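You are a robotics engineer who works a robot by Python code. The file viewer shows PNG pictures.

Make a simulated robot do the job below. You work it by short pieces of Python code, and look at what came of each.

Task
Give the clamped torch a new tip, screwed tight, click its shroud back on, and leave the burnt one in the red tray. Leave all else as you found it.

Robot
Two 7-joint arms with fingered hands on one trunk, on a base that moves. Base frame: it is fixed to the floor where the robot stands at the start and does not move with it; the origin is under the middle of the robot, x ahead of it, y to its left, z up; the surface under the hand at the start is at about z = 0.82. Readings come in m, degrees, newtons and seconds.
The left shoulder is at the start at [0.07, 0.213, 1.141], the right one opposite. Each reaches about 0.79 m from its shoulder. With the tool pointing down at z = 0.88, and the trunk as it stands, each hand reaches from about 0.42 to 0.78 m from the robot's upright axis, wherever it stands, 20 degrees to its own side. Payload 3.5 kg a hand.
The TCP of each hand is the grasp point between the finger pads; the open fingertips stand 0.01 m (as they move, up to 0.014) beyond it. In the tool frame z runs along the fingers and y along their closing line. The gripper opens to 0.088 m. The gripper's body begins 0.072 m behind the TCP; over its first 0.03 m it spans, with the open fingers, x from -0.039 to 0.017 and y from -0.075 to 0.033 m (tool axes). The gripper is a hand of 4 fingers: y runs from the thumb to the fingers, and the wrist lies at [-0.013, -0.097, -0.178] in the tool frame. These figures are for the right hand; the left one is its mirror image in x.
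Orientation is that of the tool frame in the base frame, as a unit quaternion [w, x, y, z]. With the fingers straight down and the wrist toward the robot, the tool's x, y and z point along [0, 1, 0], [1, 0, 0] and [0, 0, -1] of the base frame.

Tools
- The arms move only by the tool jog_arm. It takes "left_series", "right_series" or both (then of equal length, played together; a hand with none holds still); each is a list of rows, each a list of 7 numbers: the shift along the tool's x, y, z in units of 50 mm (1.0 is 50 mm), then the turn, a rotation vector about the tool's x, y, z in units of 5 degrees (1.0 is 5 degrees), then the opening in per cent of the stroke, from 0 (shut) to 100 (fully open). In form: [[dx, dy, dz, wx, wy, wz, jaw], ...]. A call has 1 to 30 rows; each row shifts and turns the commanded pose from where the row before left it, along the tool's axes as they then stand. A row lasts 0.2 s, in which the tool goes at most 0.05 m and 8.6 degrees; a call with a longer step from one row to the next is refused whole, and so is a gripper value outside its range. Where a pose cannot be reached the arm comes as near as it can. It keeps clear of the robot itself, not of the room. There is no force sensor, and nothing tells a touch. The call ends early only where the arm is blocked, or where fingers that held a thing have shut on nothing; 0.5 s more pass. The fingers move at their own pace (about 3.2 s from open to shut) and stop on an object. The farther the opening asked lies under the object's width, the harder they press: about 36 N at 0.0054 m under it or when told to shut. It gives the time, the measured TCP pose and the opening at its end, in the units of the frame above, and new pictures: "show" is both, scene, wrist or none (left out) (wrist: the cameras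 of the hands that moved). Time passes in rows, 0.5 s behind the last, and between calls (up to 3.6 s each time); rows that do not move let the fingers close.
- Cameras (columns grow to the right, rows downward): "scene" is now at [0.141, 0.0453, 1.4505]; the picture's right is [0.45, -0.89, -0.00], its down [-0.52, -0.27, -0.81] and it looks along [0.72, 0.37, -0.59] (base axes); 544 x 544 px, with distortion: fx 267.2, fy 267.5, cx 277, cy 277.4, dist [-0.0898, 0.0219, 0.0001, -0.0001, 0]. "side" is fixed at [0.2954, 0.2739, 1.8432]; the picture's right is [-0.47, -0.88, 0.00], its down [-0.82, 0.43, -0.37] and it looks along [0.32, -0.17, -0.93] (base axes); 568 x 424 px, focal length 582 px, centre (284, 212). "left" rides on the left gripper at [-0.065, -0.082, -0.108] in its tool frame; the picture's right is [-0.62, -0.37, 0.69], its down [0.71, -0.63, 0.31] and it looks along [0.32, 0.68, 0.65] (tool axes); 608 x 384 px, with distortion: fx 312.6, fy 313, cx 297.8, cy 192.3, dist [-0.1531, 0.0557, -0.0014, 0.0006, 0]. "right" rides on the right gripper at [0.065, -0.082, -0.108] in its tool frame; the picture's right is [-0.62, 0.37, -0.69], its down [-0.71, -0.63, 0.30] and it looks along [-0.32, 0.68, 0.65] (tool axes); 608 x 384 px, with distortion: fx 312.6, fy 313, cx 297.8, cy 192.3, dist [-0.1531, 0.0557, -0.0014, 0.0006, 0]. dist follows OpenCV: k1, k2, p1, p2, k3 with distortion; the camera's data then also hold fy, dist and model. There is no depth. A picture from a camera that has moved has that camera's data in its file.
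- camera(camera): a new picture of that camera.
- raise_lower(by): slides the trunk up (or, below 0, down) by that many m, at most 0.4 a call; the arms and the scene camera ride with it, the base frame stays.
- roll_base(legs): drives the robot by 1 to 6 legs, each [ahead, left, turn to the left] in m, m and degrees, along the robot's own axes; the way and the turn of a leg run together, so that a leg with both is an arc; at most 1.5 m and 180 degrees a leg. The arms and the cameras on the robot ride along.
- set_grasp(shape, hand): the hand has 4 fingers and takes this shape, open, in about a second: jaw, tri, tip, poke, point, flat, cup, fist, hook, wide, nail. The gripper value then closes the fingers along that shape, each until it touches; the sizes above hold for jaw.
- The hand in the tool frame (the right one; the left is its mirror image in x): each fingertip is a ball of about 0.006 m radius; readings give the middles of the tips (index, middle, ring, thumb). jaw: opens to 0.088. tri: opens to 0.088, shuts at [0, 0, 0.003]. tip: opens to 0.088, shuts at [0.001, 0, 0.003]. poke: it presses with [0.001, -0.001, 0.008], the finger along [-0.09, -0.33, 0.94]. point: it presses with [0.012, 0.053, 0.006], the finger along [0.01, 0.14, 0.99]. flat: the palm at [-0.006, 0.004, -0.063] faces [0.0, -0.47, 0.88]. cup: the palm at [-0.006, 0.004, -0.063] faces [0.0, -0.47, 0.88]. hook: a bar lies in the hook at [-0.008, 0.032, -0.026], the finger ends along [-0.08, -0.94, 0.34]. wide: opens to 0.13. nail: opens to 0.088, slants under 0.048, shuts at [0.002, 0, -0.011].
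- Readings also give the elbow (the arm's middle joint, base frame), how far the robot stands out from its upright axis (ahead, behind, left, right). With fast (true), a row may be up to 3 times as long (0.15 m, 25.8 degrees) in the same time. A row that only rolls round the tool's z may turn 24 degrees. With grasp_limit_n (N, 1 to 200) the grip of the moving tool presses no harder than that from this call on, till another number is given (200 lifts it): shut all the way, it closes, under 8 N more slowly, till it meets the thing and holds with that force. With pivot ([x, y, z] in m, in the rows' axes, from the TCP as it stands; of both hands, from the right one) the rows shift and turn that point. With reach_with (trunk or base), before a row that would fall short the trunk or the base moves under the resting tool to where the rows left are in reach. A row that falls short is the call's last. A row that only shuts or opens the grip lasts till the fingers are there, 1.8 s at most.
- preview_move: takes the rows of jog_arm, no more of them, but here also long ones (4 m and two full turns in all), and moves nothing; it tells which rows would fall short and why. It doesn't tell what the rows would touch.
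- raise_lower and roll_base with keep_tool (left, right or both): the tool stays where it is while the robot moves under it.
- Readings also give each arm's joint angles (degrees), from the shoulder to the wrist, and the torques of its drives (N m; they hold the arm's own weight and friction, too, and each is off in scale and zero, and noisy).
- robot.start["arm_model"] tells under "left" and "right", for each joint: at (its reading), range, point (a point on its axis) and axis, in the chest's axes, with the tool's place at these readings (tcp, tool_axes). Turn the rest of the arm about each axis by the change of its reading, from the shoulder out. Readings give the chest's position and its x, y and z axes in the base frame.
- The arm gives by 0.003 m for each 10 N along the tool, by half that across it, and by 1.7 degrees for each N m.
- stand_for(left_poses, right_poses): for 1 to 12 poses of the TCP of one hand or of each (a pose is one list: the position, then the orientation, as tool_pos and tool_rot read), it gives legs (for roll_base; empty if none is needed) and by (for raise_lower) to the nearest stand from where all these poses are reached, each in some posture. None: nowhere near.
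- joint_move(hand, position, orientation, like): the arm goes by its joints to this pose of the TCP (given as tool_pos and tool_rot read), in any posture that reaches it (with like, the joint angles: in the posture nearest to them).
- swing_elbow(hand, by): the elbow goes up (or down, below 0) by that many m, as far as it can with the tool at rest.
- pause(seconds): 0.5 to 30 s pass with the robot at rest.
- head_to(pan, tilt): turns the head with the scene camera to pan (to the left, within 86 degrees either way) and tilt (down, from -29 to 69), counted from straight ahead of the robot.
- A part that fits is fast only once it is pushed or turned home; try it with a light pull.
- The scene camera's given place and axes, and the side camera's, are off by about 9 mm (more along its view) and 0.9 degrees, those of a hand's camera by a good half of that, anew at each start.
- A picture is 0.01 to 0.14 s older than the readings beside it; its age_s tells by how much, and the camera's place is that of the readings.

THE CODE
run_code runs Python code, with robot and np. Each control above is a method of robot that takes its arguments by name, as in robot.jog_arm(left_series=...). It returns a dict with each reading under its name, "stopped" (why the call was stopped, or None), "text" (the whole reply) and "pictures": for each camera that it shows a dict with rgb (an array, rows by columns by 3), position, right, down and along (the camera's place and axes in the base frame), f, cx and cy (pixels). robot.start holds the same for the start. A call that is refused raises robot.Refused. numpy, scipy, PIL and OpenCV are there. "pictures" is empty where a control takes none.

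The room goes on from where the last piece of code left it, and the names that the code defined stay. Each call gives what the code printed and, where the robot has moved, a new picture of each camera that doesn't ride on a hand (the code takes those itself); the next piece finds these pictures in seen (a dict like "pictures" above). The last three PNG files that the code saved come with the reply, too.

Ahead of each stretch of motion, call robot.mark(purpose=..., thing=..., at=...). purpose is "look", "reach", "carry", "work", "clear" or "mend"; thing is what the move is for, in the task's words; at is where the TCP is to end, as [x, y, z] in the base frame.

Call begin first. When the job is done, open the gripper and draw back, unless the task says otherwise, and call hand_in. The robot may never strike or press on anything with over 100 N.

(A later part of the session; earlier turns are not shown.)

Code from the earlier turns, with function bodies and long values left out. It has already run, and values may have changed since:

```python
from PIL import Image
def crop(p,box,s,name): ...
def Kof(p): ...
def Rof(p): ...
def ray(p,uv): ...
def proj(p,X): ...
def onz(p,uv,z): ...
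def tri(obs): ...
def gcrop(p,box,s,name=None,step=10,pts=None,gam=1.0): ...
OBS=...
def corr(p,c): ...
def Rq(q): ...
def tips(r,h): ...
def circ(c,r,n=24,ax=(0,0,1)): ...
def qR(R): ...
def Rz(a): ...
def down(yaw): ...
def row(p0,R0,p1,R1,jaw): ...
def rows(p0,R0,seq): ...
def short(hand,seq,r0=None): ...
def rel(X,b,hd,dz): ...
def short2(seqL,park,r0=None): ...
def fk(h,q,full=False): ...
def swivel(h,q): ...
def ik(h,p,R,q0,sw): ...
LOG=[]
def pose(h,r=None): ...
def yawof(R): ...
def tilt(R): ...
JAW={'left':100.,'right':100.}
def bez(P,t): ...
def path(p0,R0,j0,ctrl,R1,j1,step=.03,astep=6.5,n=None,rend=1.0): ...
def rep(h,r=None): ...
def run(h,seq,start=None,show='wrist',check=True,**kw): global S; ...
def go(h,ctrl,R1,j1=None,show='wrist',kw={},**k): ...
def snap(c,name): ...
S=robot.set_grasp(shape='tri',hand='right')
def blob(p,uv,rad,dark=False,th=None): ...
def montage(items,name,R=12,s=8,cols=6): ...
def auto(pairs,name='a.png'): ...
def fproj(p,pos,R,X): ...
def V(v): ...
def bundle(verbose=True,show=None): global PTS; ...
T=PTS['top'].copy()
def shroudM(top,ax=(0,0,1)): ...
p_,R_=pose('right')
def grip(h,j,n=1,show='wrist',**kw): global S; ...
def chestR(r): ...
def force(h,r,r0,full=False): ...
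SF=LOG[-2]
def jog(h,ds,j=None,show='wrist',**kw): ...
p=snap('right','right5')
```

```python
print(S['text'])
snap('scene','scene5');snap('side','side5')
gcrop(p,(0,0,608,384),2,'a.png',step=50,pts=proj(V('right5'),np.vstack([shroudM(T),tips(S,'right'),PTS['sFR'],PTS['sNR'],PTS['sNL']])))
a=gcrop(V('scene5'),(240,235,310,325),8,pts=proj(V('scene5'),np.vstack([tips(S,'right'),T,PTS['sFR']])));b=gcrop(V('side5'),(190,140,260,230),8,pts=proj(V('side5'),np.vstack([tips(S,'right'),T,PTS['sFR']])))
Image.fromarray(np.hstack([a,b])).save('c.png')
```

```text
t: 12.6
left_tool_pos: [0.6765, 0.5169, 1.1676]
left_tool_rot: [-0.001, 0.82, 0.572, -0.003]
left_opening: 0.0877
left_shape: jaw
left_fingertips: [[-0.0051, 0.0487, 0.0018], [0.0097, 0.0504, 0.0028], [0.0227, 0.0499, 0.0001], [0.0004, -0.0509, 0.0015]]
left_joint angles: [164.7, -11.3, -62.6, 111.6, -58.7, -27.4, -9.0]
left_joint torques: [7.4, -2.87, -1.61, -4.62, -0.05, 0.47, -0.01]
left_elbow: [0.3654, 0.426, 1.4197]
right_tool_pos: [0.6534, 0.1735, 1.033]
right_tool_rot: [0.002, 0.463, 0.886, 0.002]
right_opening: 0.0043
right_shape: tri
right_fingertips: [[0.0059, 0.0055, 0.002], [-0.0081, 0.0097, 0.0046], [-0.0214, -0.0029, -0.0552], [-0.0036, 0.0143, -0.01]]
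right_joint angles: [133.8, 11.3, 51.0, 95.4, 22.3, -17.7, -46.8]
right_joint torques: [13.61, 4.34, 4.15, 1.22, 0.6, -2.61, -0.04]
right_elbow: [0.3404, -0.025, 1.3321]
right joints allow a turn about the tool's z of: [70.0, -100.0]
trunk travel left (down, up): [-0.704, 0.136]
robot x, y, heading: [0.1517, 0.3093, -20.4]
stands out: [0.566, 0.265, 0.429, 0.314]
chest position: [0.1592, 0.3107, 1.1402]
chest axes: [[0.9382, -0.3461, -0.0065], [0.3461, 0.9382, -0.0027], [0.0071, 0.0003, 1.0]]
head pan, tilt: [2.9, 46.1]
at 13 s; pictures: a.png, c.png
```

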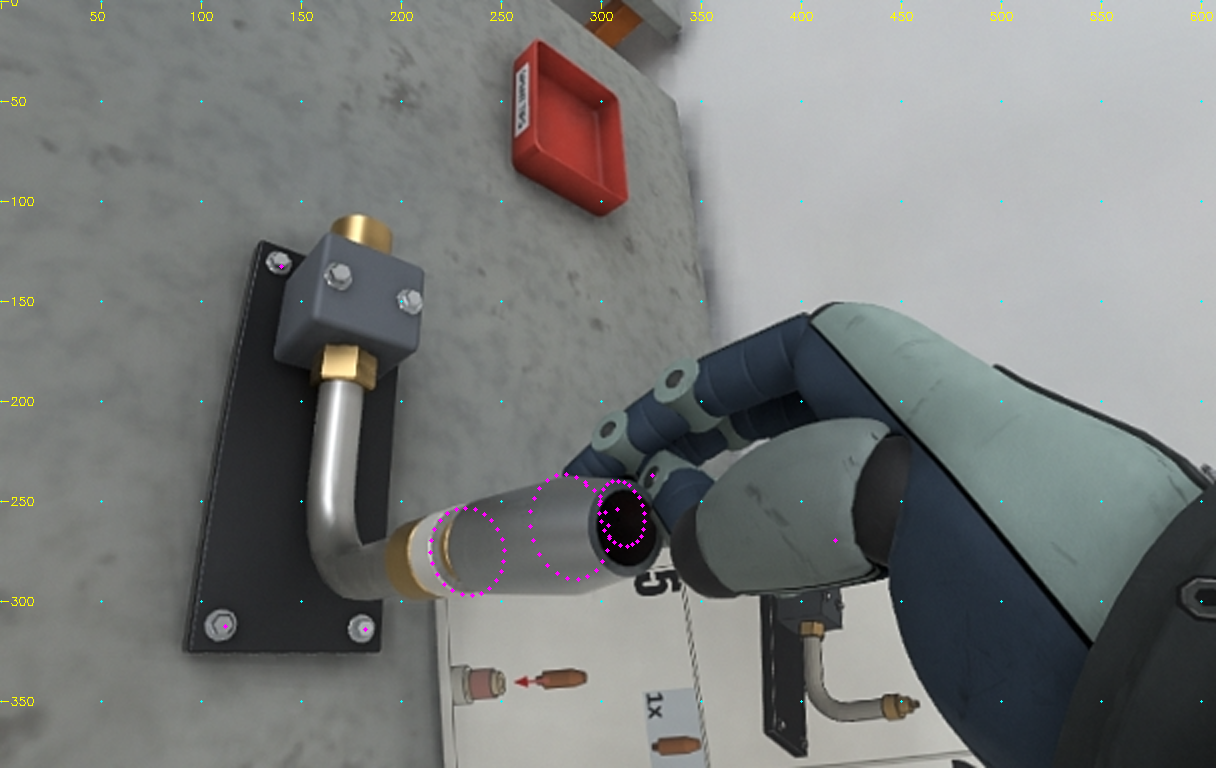

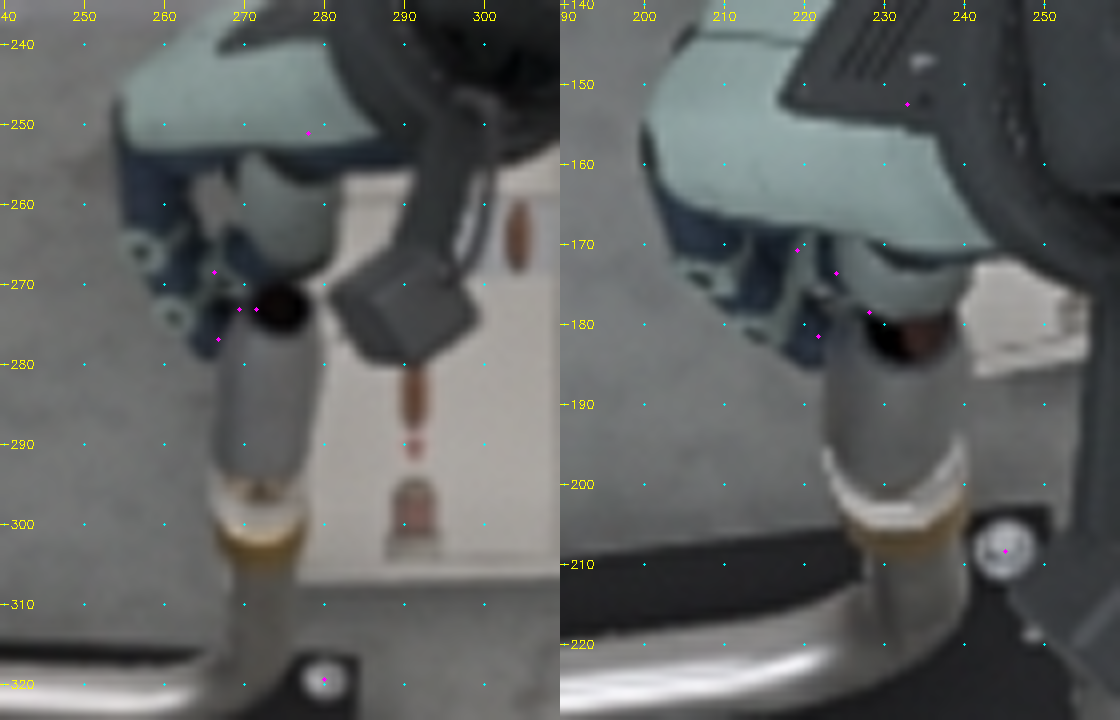

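```python
print(tri([(V('scene5'),np.array((274.4,272.8))),(V('right5'),np.array((312.9,263.6))),(V('side5'),np.array((233,180)))]))
p_,R_=pose('right')
robot.mark(purpose='mend',thing='shroud',at=list(p_+[.012,-.009,0]))
seq=[(p_+np.array([.018,-.009,0])*s,R_,j) for s,j in [(.25,0),(.5,5),(.75,12),(.9,20),(1,30),(1,55)]]
run('right',seq,check=False,grasp_limit_n=10)
print(force('right',S,SF))
p=snap('right','right6');snap('scene','scene6');snap('side','side6')
def look(n,box=(180,150,420,330),h='right',pts=None,sb=(240,235,310,325),db=(190,140,260,230),gam=1):
    pts=np.vstack([tips(S,h)]+([] if pts is None else [pts]))
    gcrop(V(h+n),box,max(2,int(1200/(box[2]-box[0]))),'a.png',step=20,pts=proj(V(h+n),pts),gam=gam)
    a=gcrop(V('scene'+n),sb,8,pts=proj(V('scene'+n),tips(S,h)));b=gcrop(V('side'+n),db,8,pts=proj(V('side'+n),tips(S,h)))
    Image.fromarray(np.hstack([a,b])).save('c.png')
look('6',pts=shroudM(T))
```

```text
(array([0.63858146, 0.16935061, 1.05485252]), [array([0. , 0.1]), array([1. , 1.5]), array([-0.5,  0.2])])
right t 15.4 stop None [0.6651 0.1624 1.0299] yaw 35.2 tilt [ 0.1  -0.05] open 0.0472 
  tips [[0.0087, 0.0296, 0.0025], [-0.0067, 0.0305, 0.0037], [-0.0213, -0.006, -0.0465], [0.0001, -0.0305, 0.0034]] 
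  q [132.0, 10.2, 49.7, 90.7, 21.5, -20.4, -48.8] tau [15.36, 5.15, 5.68, -4.13, -0.5, 0.33, 0.04]
[ 0.85  0.6  -1.82]
at 15 s; pictures: scene, side, a.png, c.png
```

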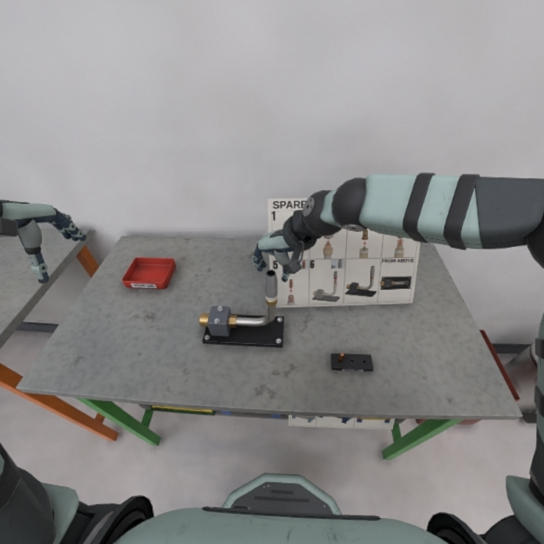

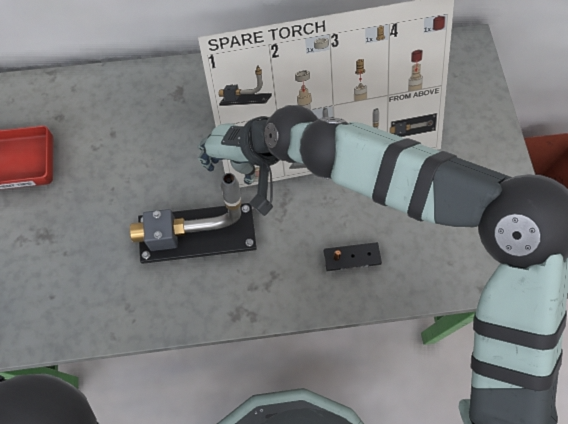

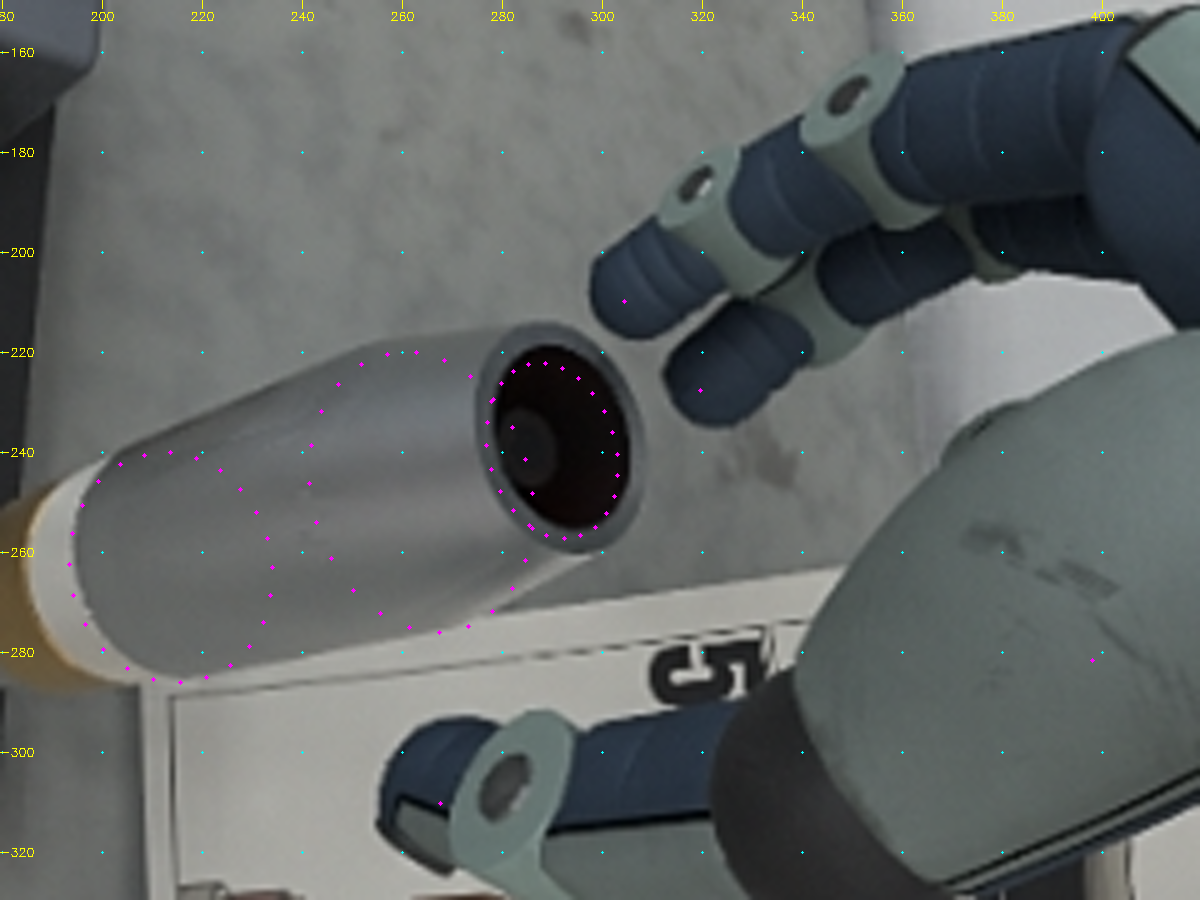

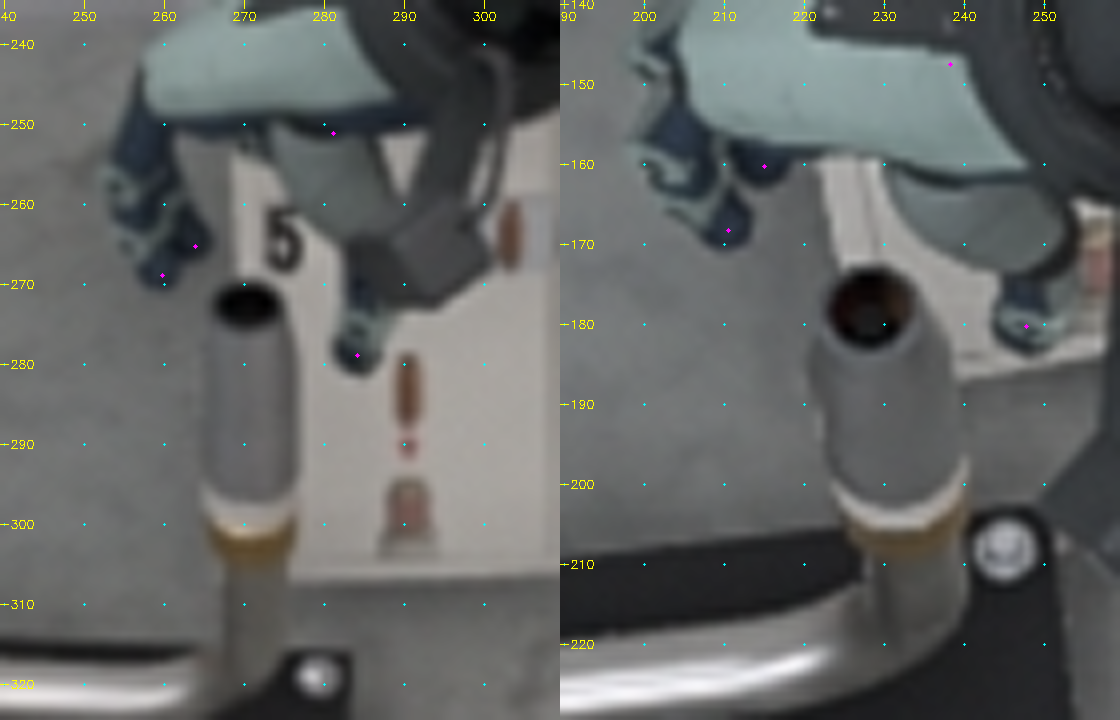

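```python
robot.mark(purpose='mend',thing='shroud',at=[T[0],T[1],1.010])
tg=T+down(35)@[0.0005,-.0007,0];tg[2]=1.010
go('right',[[tg[0],tg[1],1.026],tg],down(35),55,step=.012)
SF=S;p_,R_=pose('right');print((T-p_)@R_)
p=snap('right','right7')
grip('right',0,n=2,grasp_limit_n=14)
print(force('right',S,SF));SG0=S
p=snap('right','right8');snap('scene','scene8');snap('side','side8')
look('8',pts=shroudM(T))
```

```text
right t 16.6 stop None [0.6458 0.1719 1.0108] yaw 35.2 tilt [ 0.1  -0.05] open 0.0473 
  tips [[0.0087, 0.0296, 0.0025], [-0.0067, 0.0305, 0.0037], [-0.0213, -0.006, -0.0465], [0.0001, -0.0305, 0.0034]] 
  q [131.9, 10.8, 49.7, 96.9, 21.1, -15.0, -47.2] tau [14.72, 4.93, 5.63, -3.44, -0.57, 0.39, 0.07]
[-0.00073665  0.00240759 -0.03518594]
right t 18.7 stop None [0.6455 0.172  1.0109] yaw 35.2 tilt [ 0.1  -0.05] open 0.0202 
  tips [[0.007, 0.0155, 0.0037], [-0.0078, 0.0155, 0.0021], [-0.0214, -0.0065, -0.0508], [0.0002, -0.0168, 0.0034]] 
  q [131.9, 10.8, 49.7, 96.9, 21.1, -14.9, -47.1] tau [15.02, 4.47, 5.85, -4.02, -0.53, 0.38, 0.09]
[ 0.07  0.39 -0.93]
at 19 s; pictures: scene, side, a.png, c.png
```

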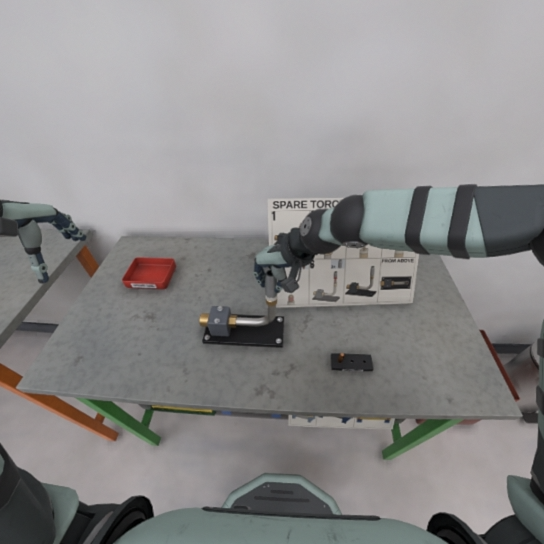

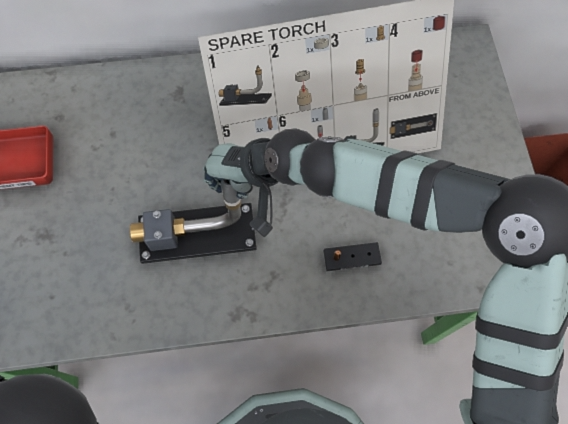

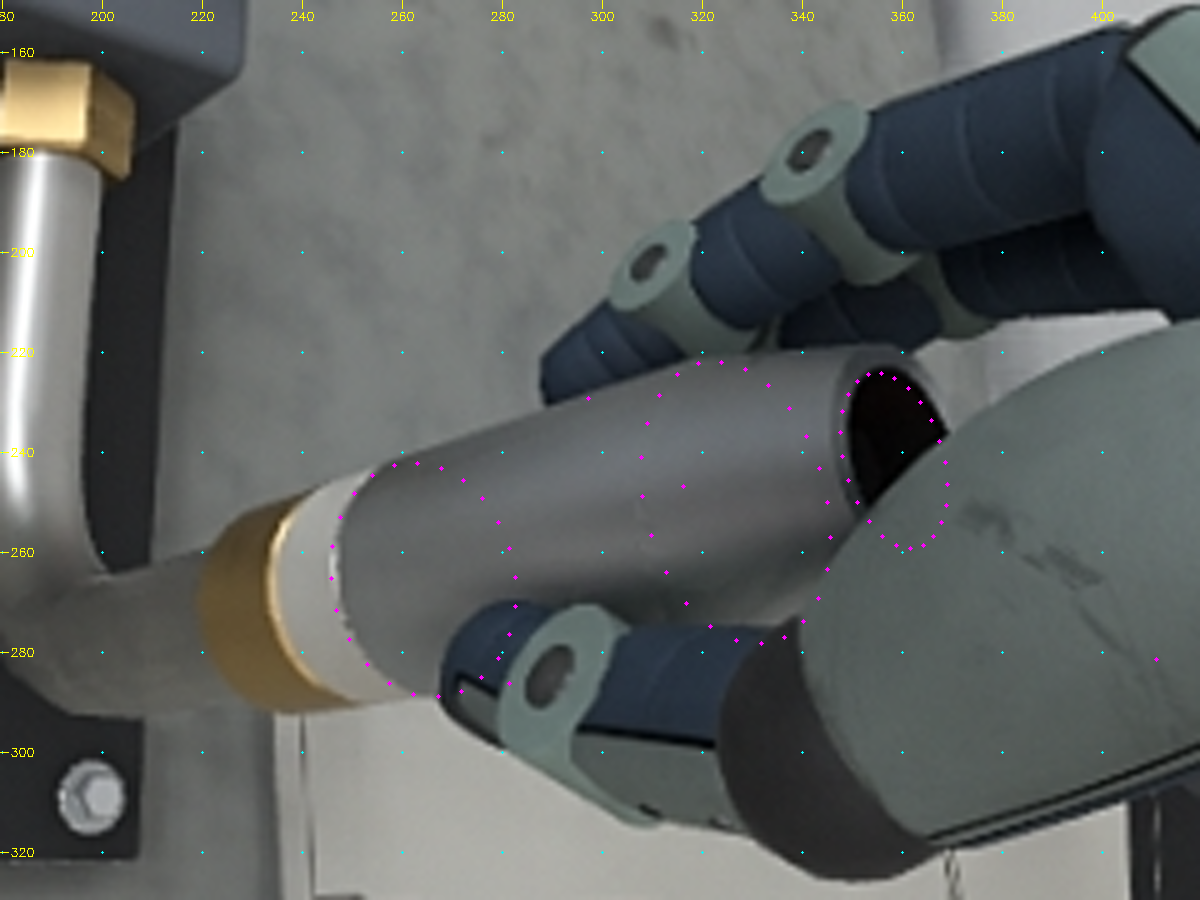

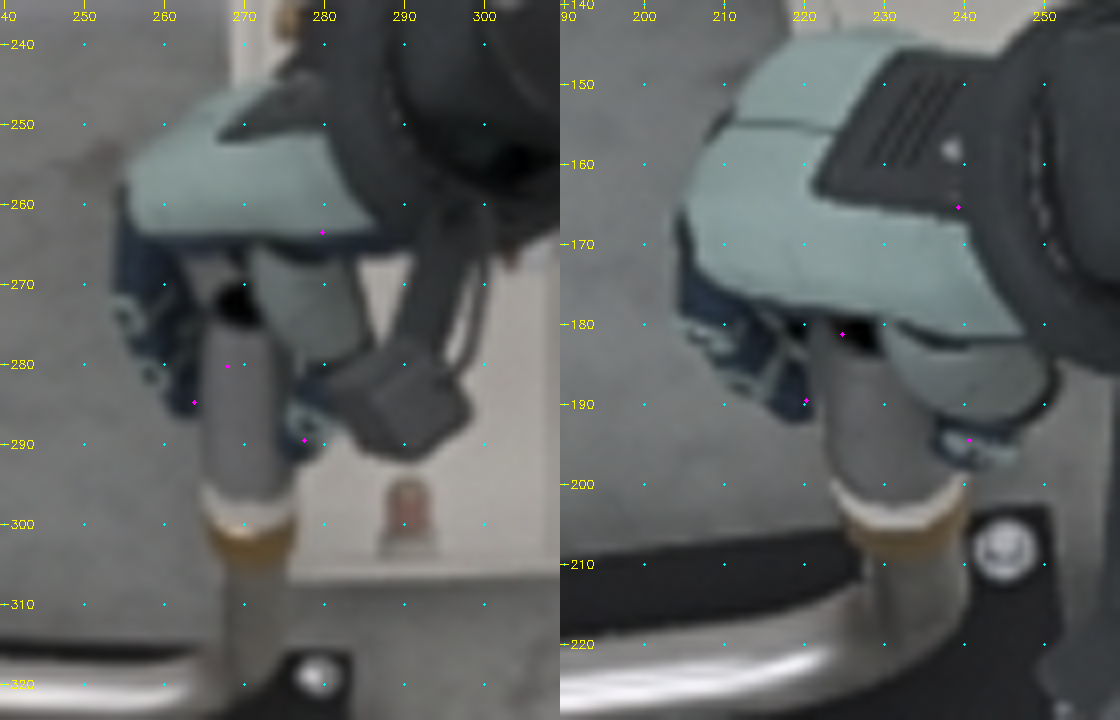

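```python
robot.mark(purpose='work',thing='shroud',at=[T[0],T[1],1.095])
jog('right',[[.0003,.0002,.002],[.0003,.0002,.003],[0,0,.004],[0,0,.005]])
print(force('right',S,SF))
p=snap('right','right9');snap('scene','scene9');snap('side','side9')
look('9',pts=shroudM(T+[0,0,.014]))
```

```text
right t 20.0 stop None [0.6462 0.1725 1.0242] yaw 34.7 tilt [-0.05 -0.1 ] open 0.0202 
  tips [[0.007, 0.0155, 0.0037], [-0.0078, 0.0155, 0.0021], [-0.0209, -0.0031, -0.0545], [-0.0006, -0.0169, 0.002]] 
  q [133.5, 10.9, 50.2, 96.2, 21.8, -16.8, -46.2] tau [14.86, 5.06, 5.53, -4.36, -0.56, 0.32, 0.02]
[ 0.3   0.82 -1.54]
at 20 s; pictures: scene, side, a.png, c.png
```

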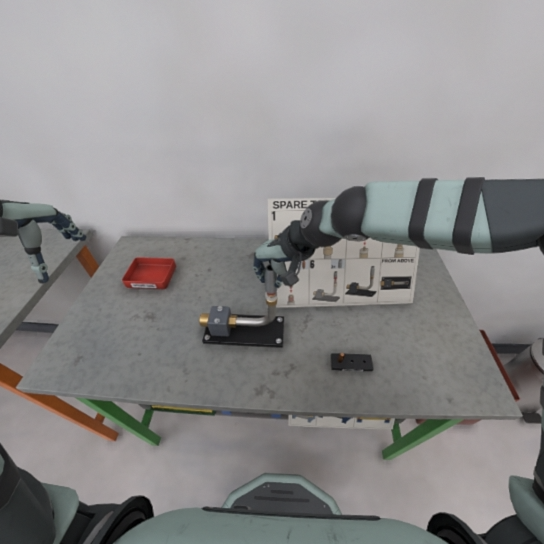

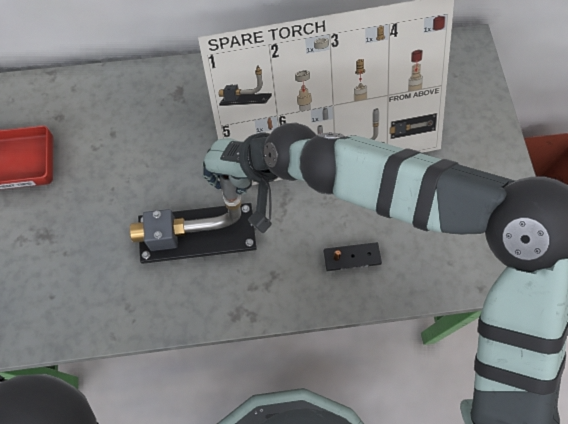

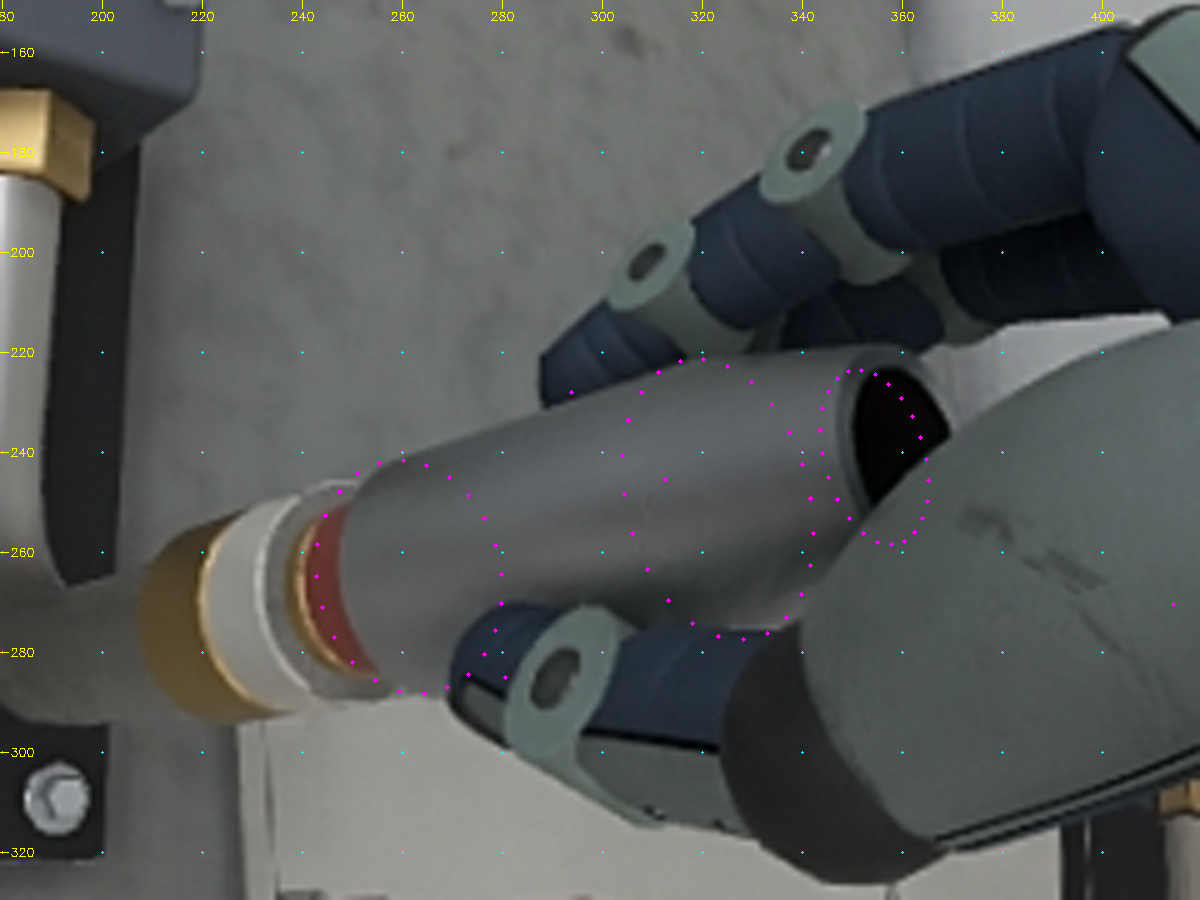

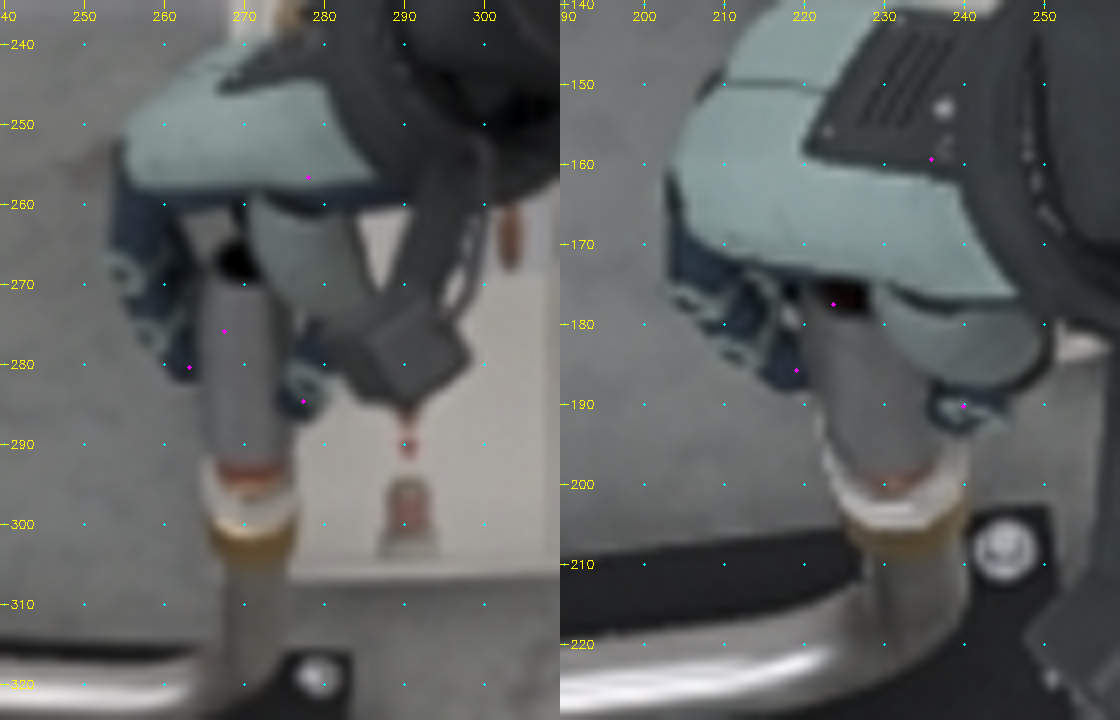

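```python
B=np.array([.1515,.3092,0]);HD=-20.4;U=Rz(HD)
def W(u,v,z): return B+U@np.array([u,v,z])
jog('right',[[0,0,.006],[0,0,.01],[0,0,.012],[0,0,.013],[0,0,.013],[0,0,.012]])
SUP=S
p=snap('right','right10');snap('scene','scene10');snap('side','side10')
look('10',box=(140,170,380,350))
assert S['right_opening']>.018
PARK=W(.50,-.27,.965)
robot.mark(purpose='carry',thing='shroud',at=list(PARK))
go('right',[W(.51,-.12,1.11),W(.50,-.22,1.04),PARK],down(HD+90),step=.035)
p=snap('right','right11');snap('scene','scene11');snap('side','side11')
gcrop(p,(0,0,608,384),2,'b.png',step=50)
```

```text
right t 21.7 stop None [0.6465 0.175  1.0903] yaw 34.7 tilt [-0.05 -0.1 ] open 0.0201 
  tips [[0.007, 0.0155, 0.0037], [-0.0078, 0.0155, 0.0021], [-0.0209, -0.0031, -0.0545], [-0.0006, -0.0169, 0.002]] 
  q [139.7, 10.5, 52.2, 91.7, 24.0, -26.4, -44.5] tau [14.04, 5.11, 4.98, -5.03, -0.61, 0.3, 0.04]
right t 25.3 stop None [ 0.5278 -0.1206  0.9653] yaw 69.5 tilt [0. 0.] open 0.0201 
  tips [[0.007, 0.0155, 0.0037], [-0.0078, 0.0155, 0.0021], [-0.0209, -0.0031, -0.0545], [-0.0006, -0.0169, 0.002]] 
  q [134.5, 40.7, 18.5, 86.4, 10.3, -58.0, -111.5] tau [14.23, -3.29, 5.78, -2.99, -0.51, -0.14, 0.08]
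at 25 s; pictures: scene, side, a.png, c.png, b.png
```

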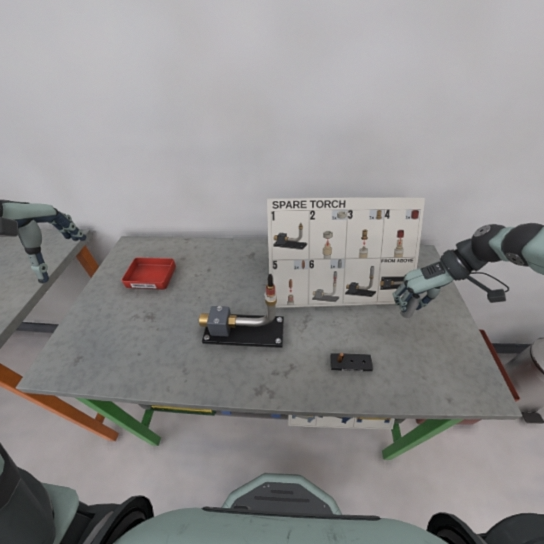

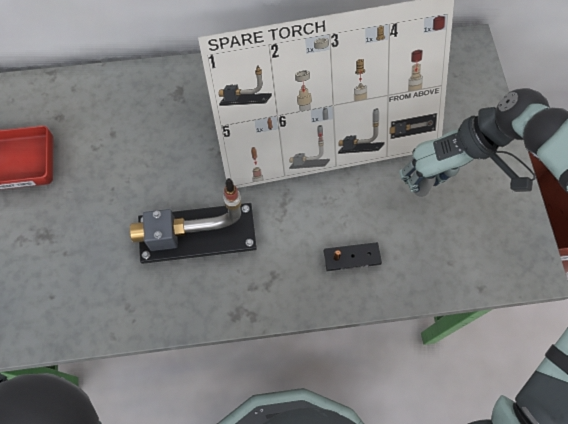

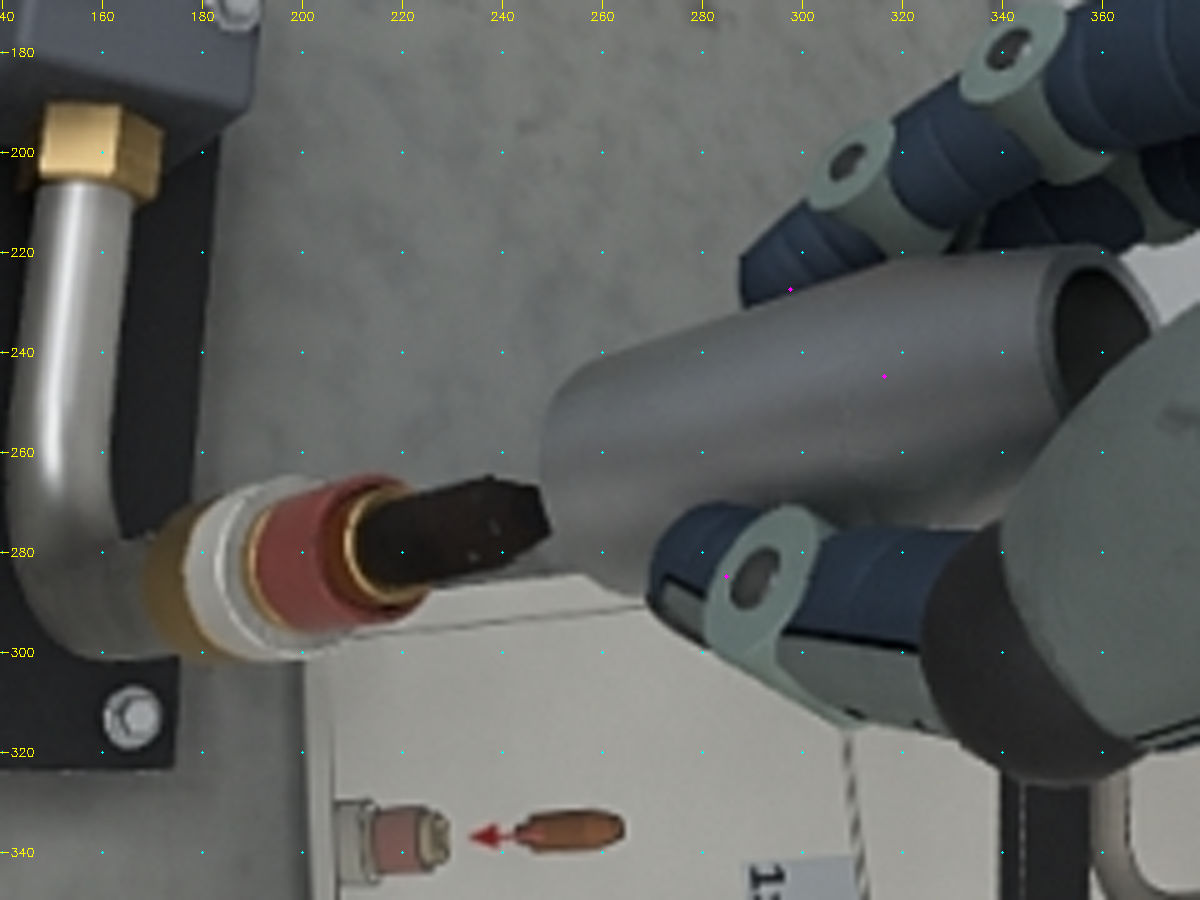

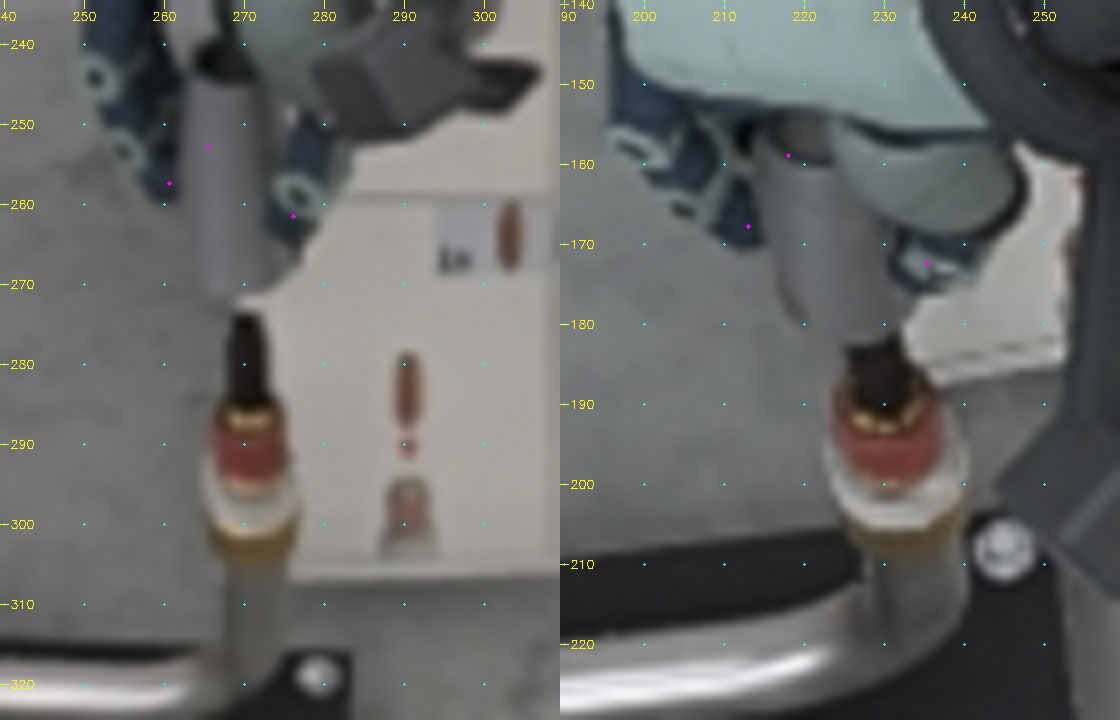

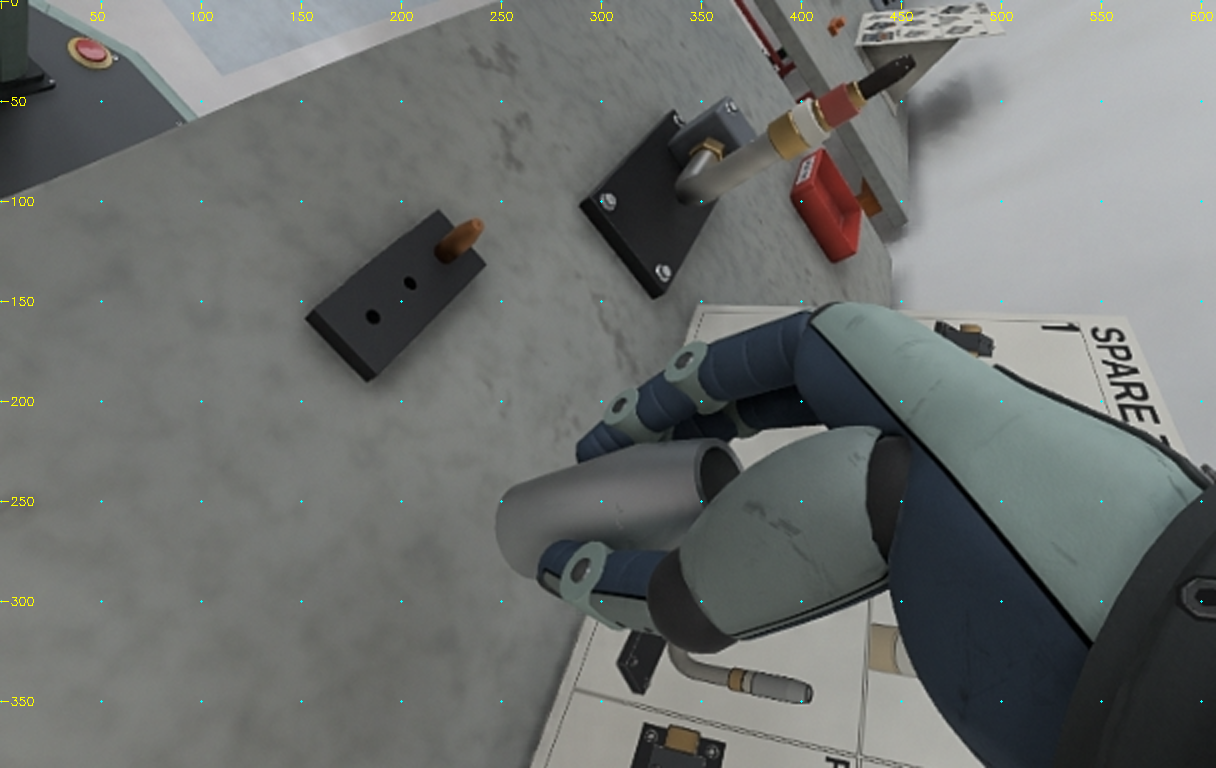

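```python
auto({'right10':['sFR','sNR','sNL','cN'],'right11':['sFR','sNR','h2','h3'],'right9':['sFR','sNR','sNL','cN'],'right8':['sFR','sNR','sNL','cN']})
bundle(show=['top','h2','h3','ntop'])
T=PTS['top'].copy()
def ax(z): return np.array([T[0],T[1],z])
def tipM(base,a=(0,0,1),n=12):
    a=np.array(a,float);return np.vstack([circ(base,.0055,n,a),circ(base+.023*a,.0055,n,a),circ(base+.030*a,.0035,n,a)])
Mt=np.vstack([tipM(ax(1.010)),circ(ax(.981),.0135)])
a=gcrop(V('right11'),(380,15,470,85),8,pts=proj(V('right11'),Mt),gam=.7)
b=gcrop(V('right10'),(170,245,260,315),8,pts=proj(V('right10'),Mt),gam=.7)
N=2*PTS['h2']-PTS['h3'];print(N)
c=gcrop(V('right11'),(175,95,265,165),8,pts=proj(V('right11'),tipM(N)),gam=.7)
d=gcrop(V('scene11'),(225,250,315,320),8,pts=proj(V('scene11'),Mt),gam=.7)
Image.fromarray(np.vstack([np.hstack([a,b]),np.hstack([c,d])])).save('b.png')
```

```text
sFR right10 [-1.6 -0.3]; sNR right10 [-1.7 -0.2]; sNL right10 [-1.4 -0.6]; cN right10 [-1.3 -0.3]; sFR right11 [ 0.  -0.9]; sNR right11 [ 0. -1.]; h2 right11 [-0.8  0.2]; h3 right11 [-0.7  0.3]; sFR right9 [0.2 0. ]; sNR right9 [0.1 0.2]; sNL right9 [ 0.2 -0.4]; cN right9 [-0.3 -0.4]; sFR right8 [-1.  -0.2]; sNR right8 [-1.2 -0.2]; sNL right8 [-0.6 -0.4]; cN right8 [-1.  -0.1]; 
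side [-2.8 -0.3  4.2] [-0.49  0.74  0.  ] [3.3 3.5 2.4]
scene [ -8.    9.  -13.5] [-0.02  0.25  0.32] [2.2 1.8 1.4]
left [ 2.4 -2.1  5.8] [-0.28 -0.41  0.21] [1.1 1.  1.7]
right [-3.5 -2.8 -9.5] [ 0.49 -0.31  0.11] [0.7 0.7 1.1]
top [0.648  0.1727 1.0461] [1.1 0.4 1.2]
h2 [0.5015 0.0139 0.8328] [0.7 0.7 1.2]
h3 [ 0.4909 -0.0141  0.8328] [0.7 0.7 1.2]
ntop [0.5128 0.0416 0.8629] [1.4 0.9 3.1]
[('K', 'left0', [-0.2, 1.7])]
[0.51211924 0.04194532 0.83282004]
at 25 s; pictures: a.png, b.png
```

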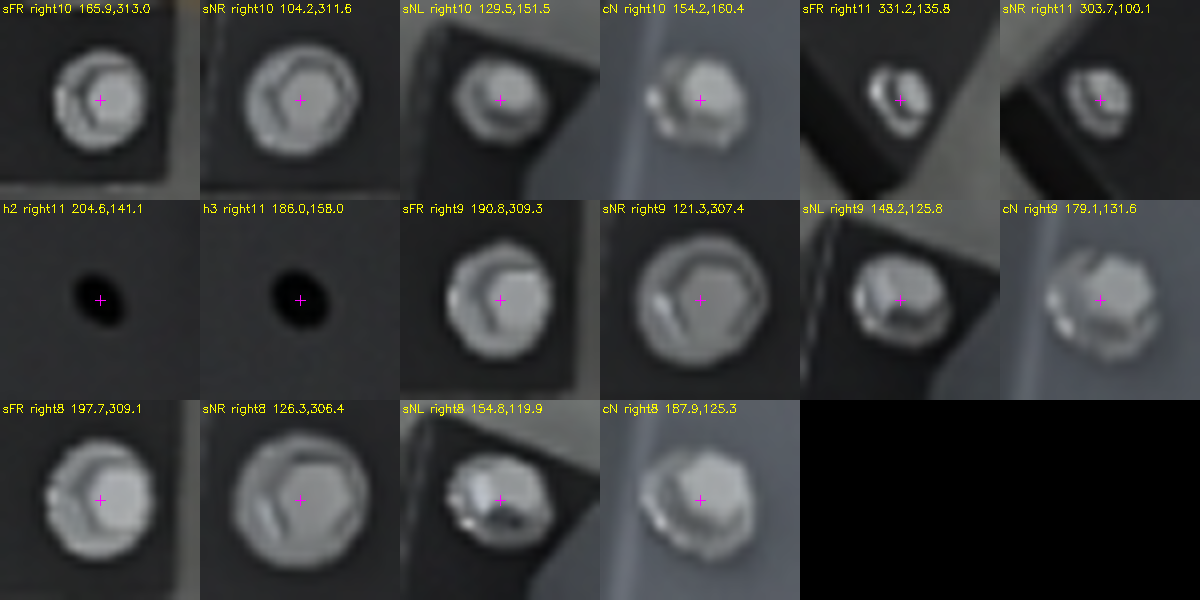

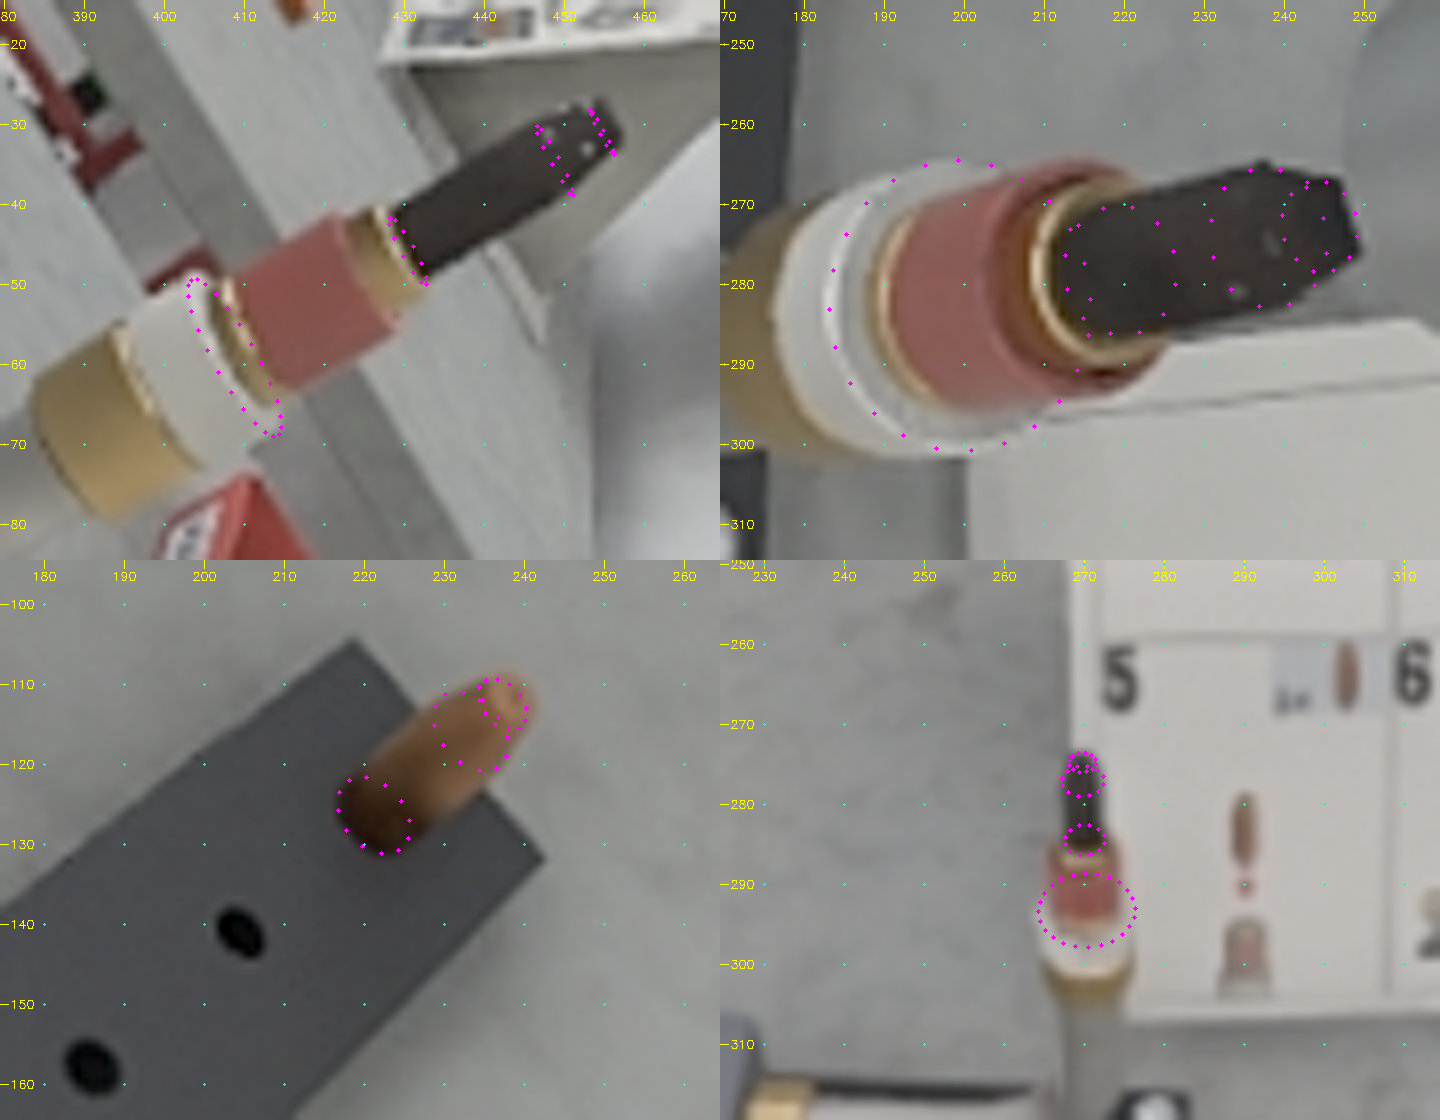

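```python
p0,R0=pose('left')
def pv(h,seq):
    p0,R0=pose(h);r=robot.preview_move(**{h+'_series':rows(p0,R0,seq)});print(r['text'].split('\n')[0])
seq=path(p0,R0,100,[W(.51,.15,1.15),ax(1.07)],down(HD-115),40,astep=8)
print(len(seq));pv('left',seq)
pv('left',seq+[(ax(1.025),down(HD-115+20*i),40) for i in range(10)])
def toChest(p,R,r=None):
    r=r or S;C=chestR(r);return C.T@(np.array(p)-r['chest position']),C.T@R
for sw in (15,30,45):
    q=np.array([140,10,40,100,30,-10,-30.])
    for yaw in (55,30,0,-30,-60,-90,-105,-115,-125):
        q,e=ik('left',*toChest(ax(1.025),down(HD+yaw)),q,sw);print(sw,yaw,q.round(0),round(e,1))
```

```text
18
every row is in reach
left hand would fall short: row 28 (row 28: the arm would meet the robot's body; short by 0.001 m and 7.0 degrees; the last pose is in reach with the trunk moved by 0.1 m; with reach_with the robot looks for a place from which the rows are in reach)
15 55 [139. -19.  42.  82.  70. -34.  46.] 0.0
15 30 [146. -11.  42.  98.  53. -20.  37.] 0.0
15 0 [151.  -3.  35. 109.  31.  -8.  13.] 0.0
15 -30 [151.   3.  24. 109.   5.  -8. -17.] 0.0
15 -60 [146.   7.  17. 101. -16. -23. -44.] 0.0
15 -90 [136.   7.  14.  85. -32. -45. -60.] 0.0
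15 -105 [130.   6.  15.  74. -42. -57. -63.] 0.0
15 -115 [125.   5.  15.  64. -54. -65. -60.] 0.0
15 -125 [116.   5.  21.  52. -65. -77. -54.] 0.4
30 55 [132. -15.  52.  77.  84. -25.  39.] 0.0
30 30 [139.  -5.  52.  96.  67. -14.  31.] 0.0
30 0 [144.   5.  46. 108.  45.  -5.   7.] 0.0
30 -30 [146.  12.  36. 109.  20.  -7. -24.] 0.0
30 -60 [142.  15.  29. 101.   1. -24. -52.] 0.0
30 -90 [134.  14.  28.  87. -11. -47. -72.] 0.0
30 -105 [130.  12.  29.  78. -15. -60. -81.] 0.0
30 -115 [127.  11.  30.  72. -18. -68. -86.] 0.0
30 -125 [123.   9.  30.  65. -21. -76. -90.] 0.0
45 55 [132. -14.  53.  78.  84. -25.  40.] 0.5
45 30 [130.  -0.  63.  93.  80.  -7.  26.] 0.0
45 0 [135.  11.  58. 106.  58.  -0.   2.] 0.0
45 -30 [138.  20.  49. 108.  34.  -5. -30.] 0.0
45 -60 [136.  23.  43. 101.  17. -23. -59.] 0.0
45 -90 [130.  21.  43.  87.  11. -47. -85.] 0.0
45 -105 [126.  17.  44.  78.  13. -60. -99.] 0.0
45 -115 [ 124.   14.   46.   72.   18.  -68. -111.] 0.0
45 -125 [ 121.    9.   48.   63.   32.  -76. -130.] 0.0
at 25 s; pictures: scene, side
```

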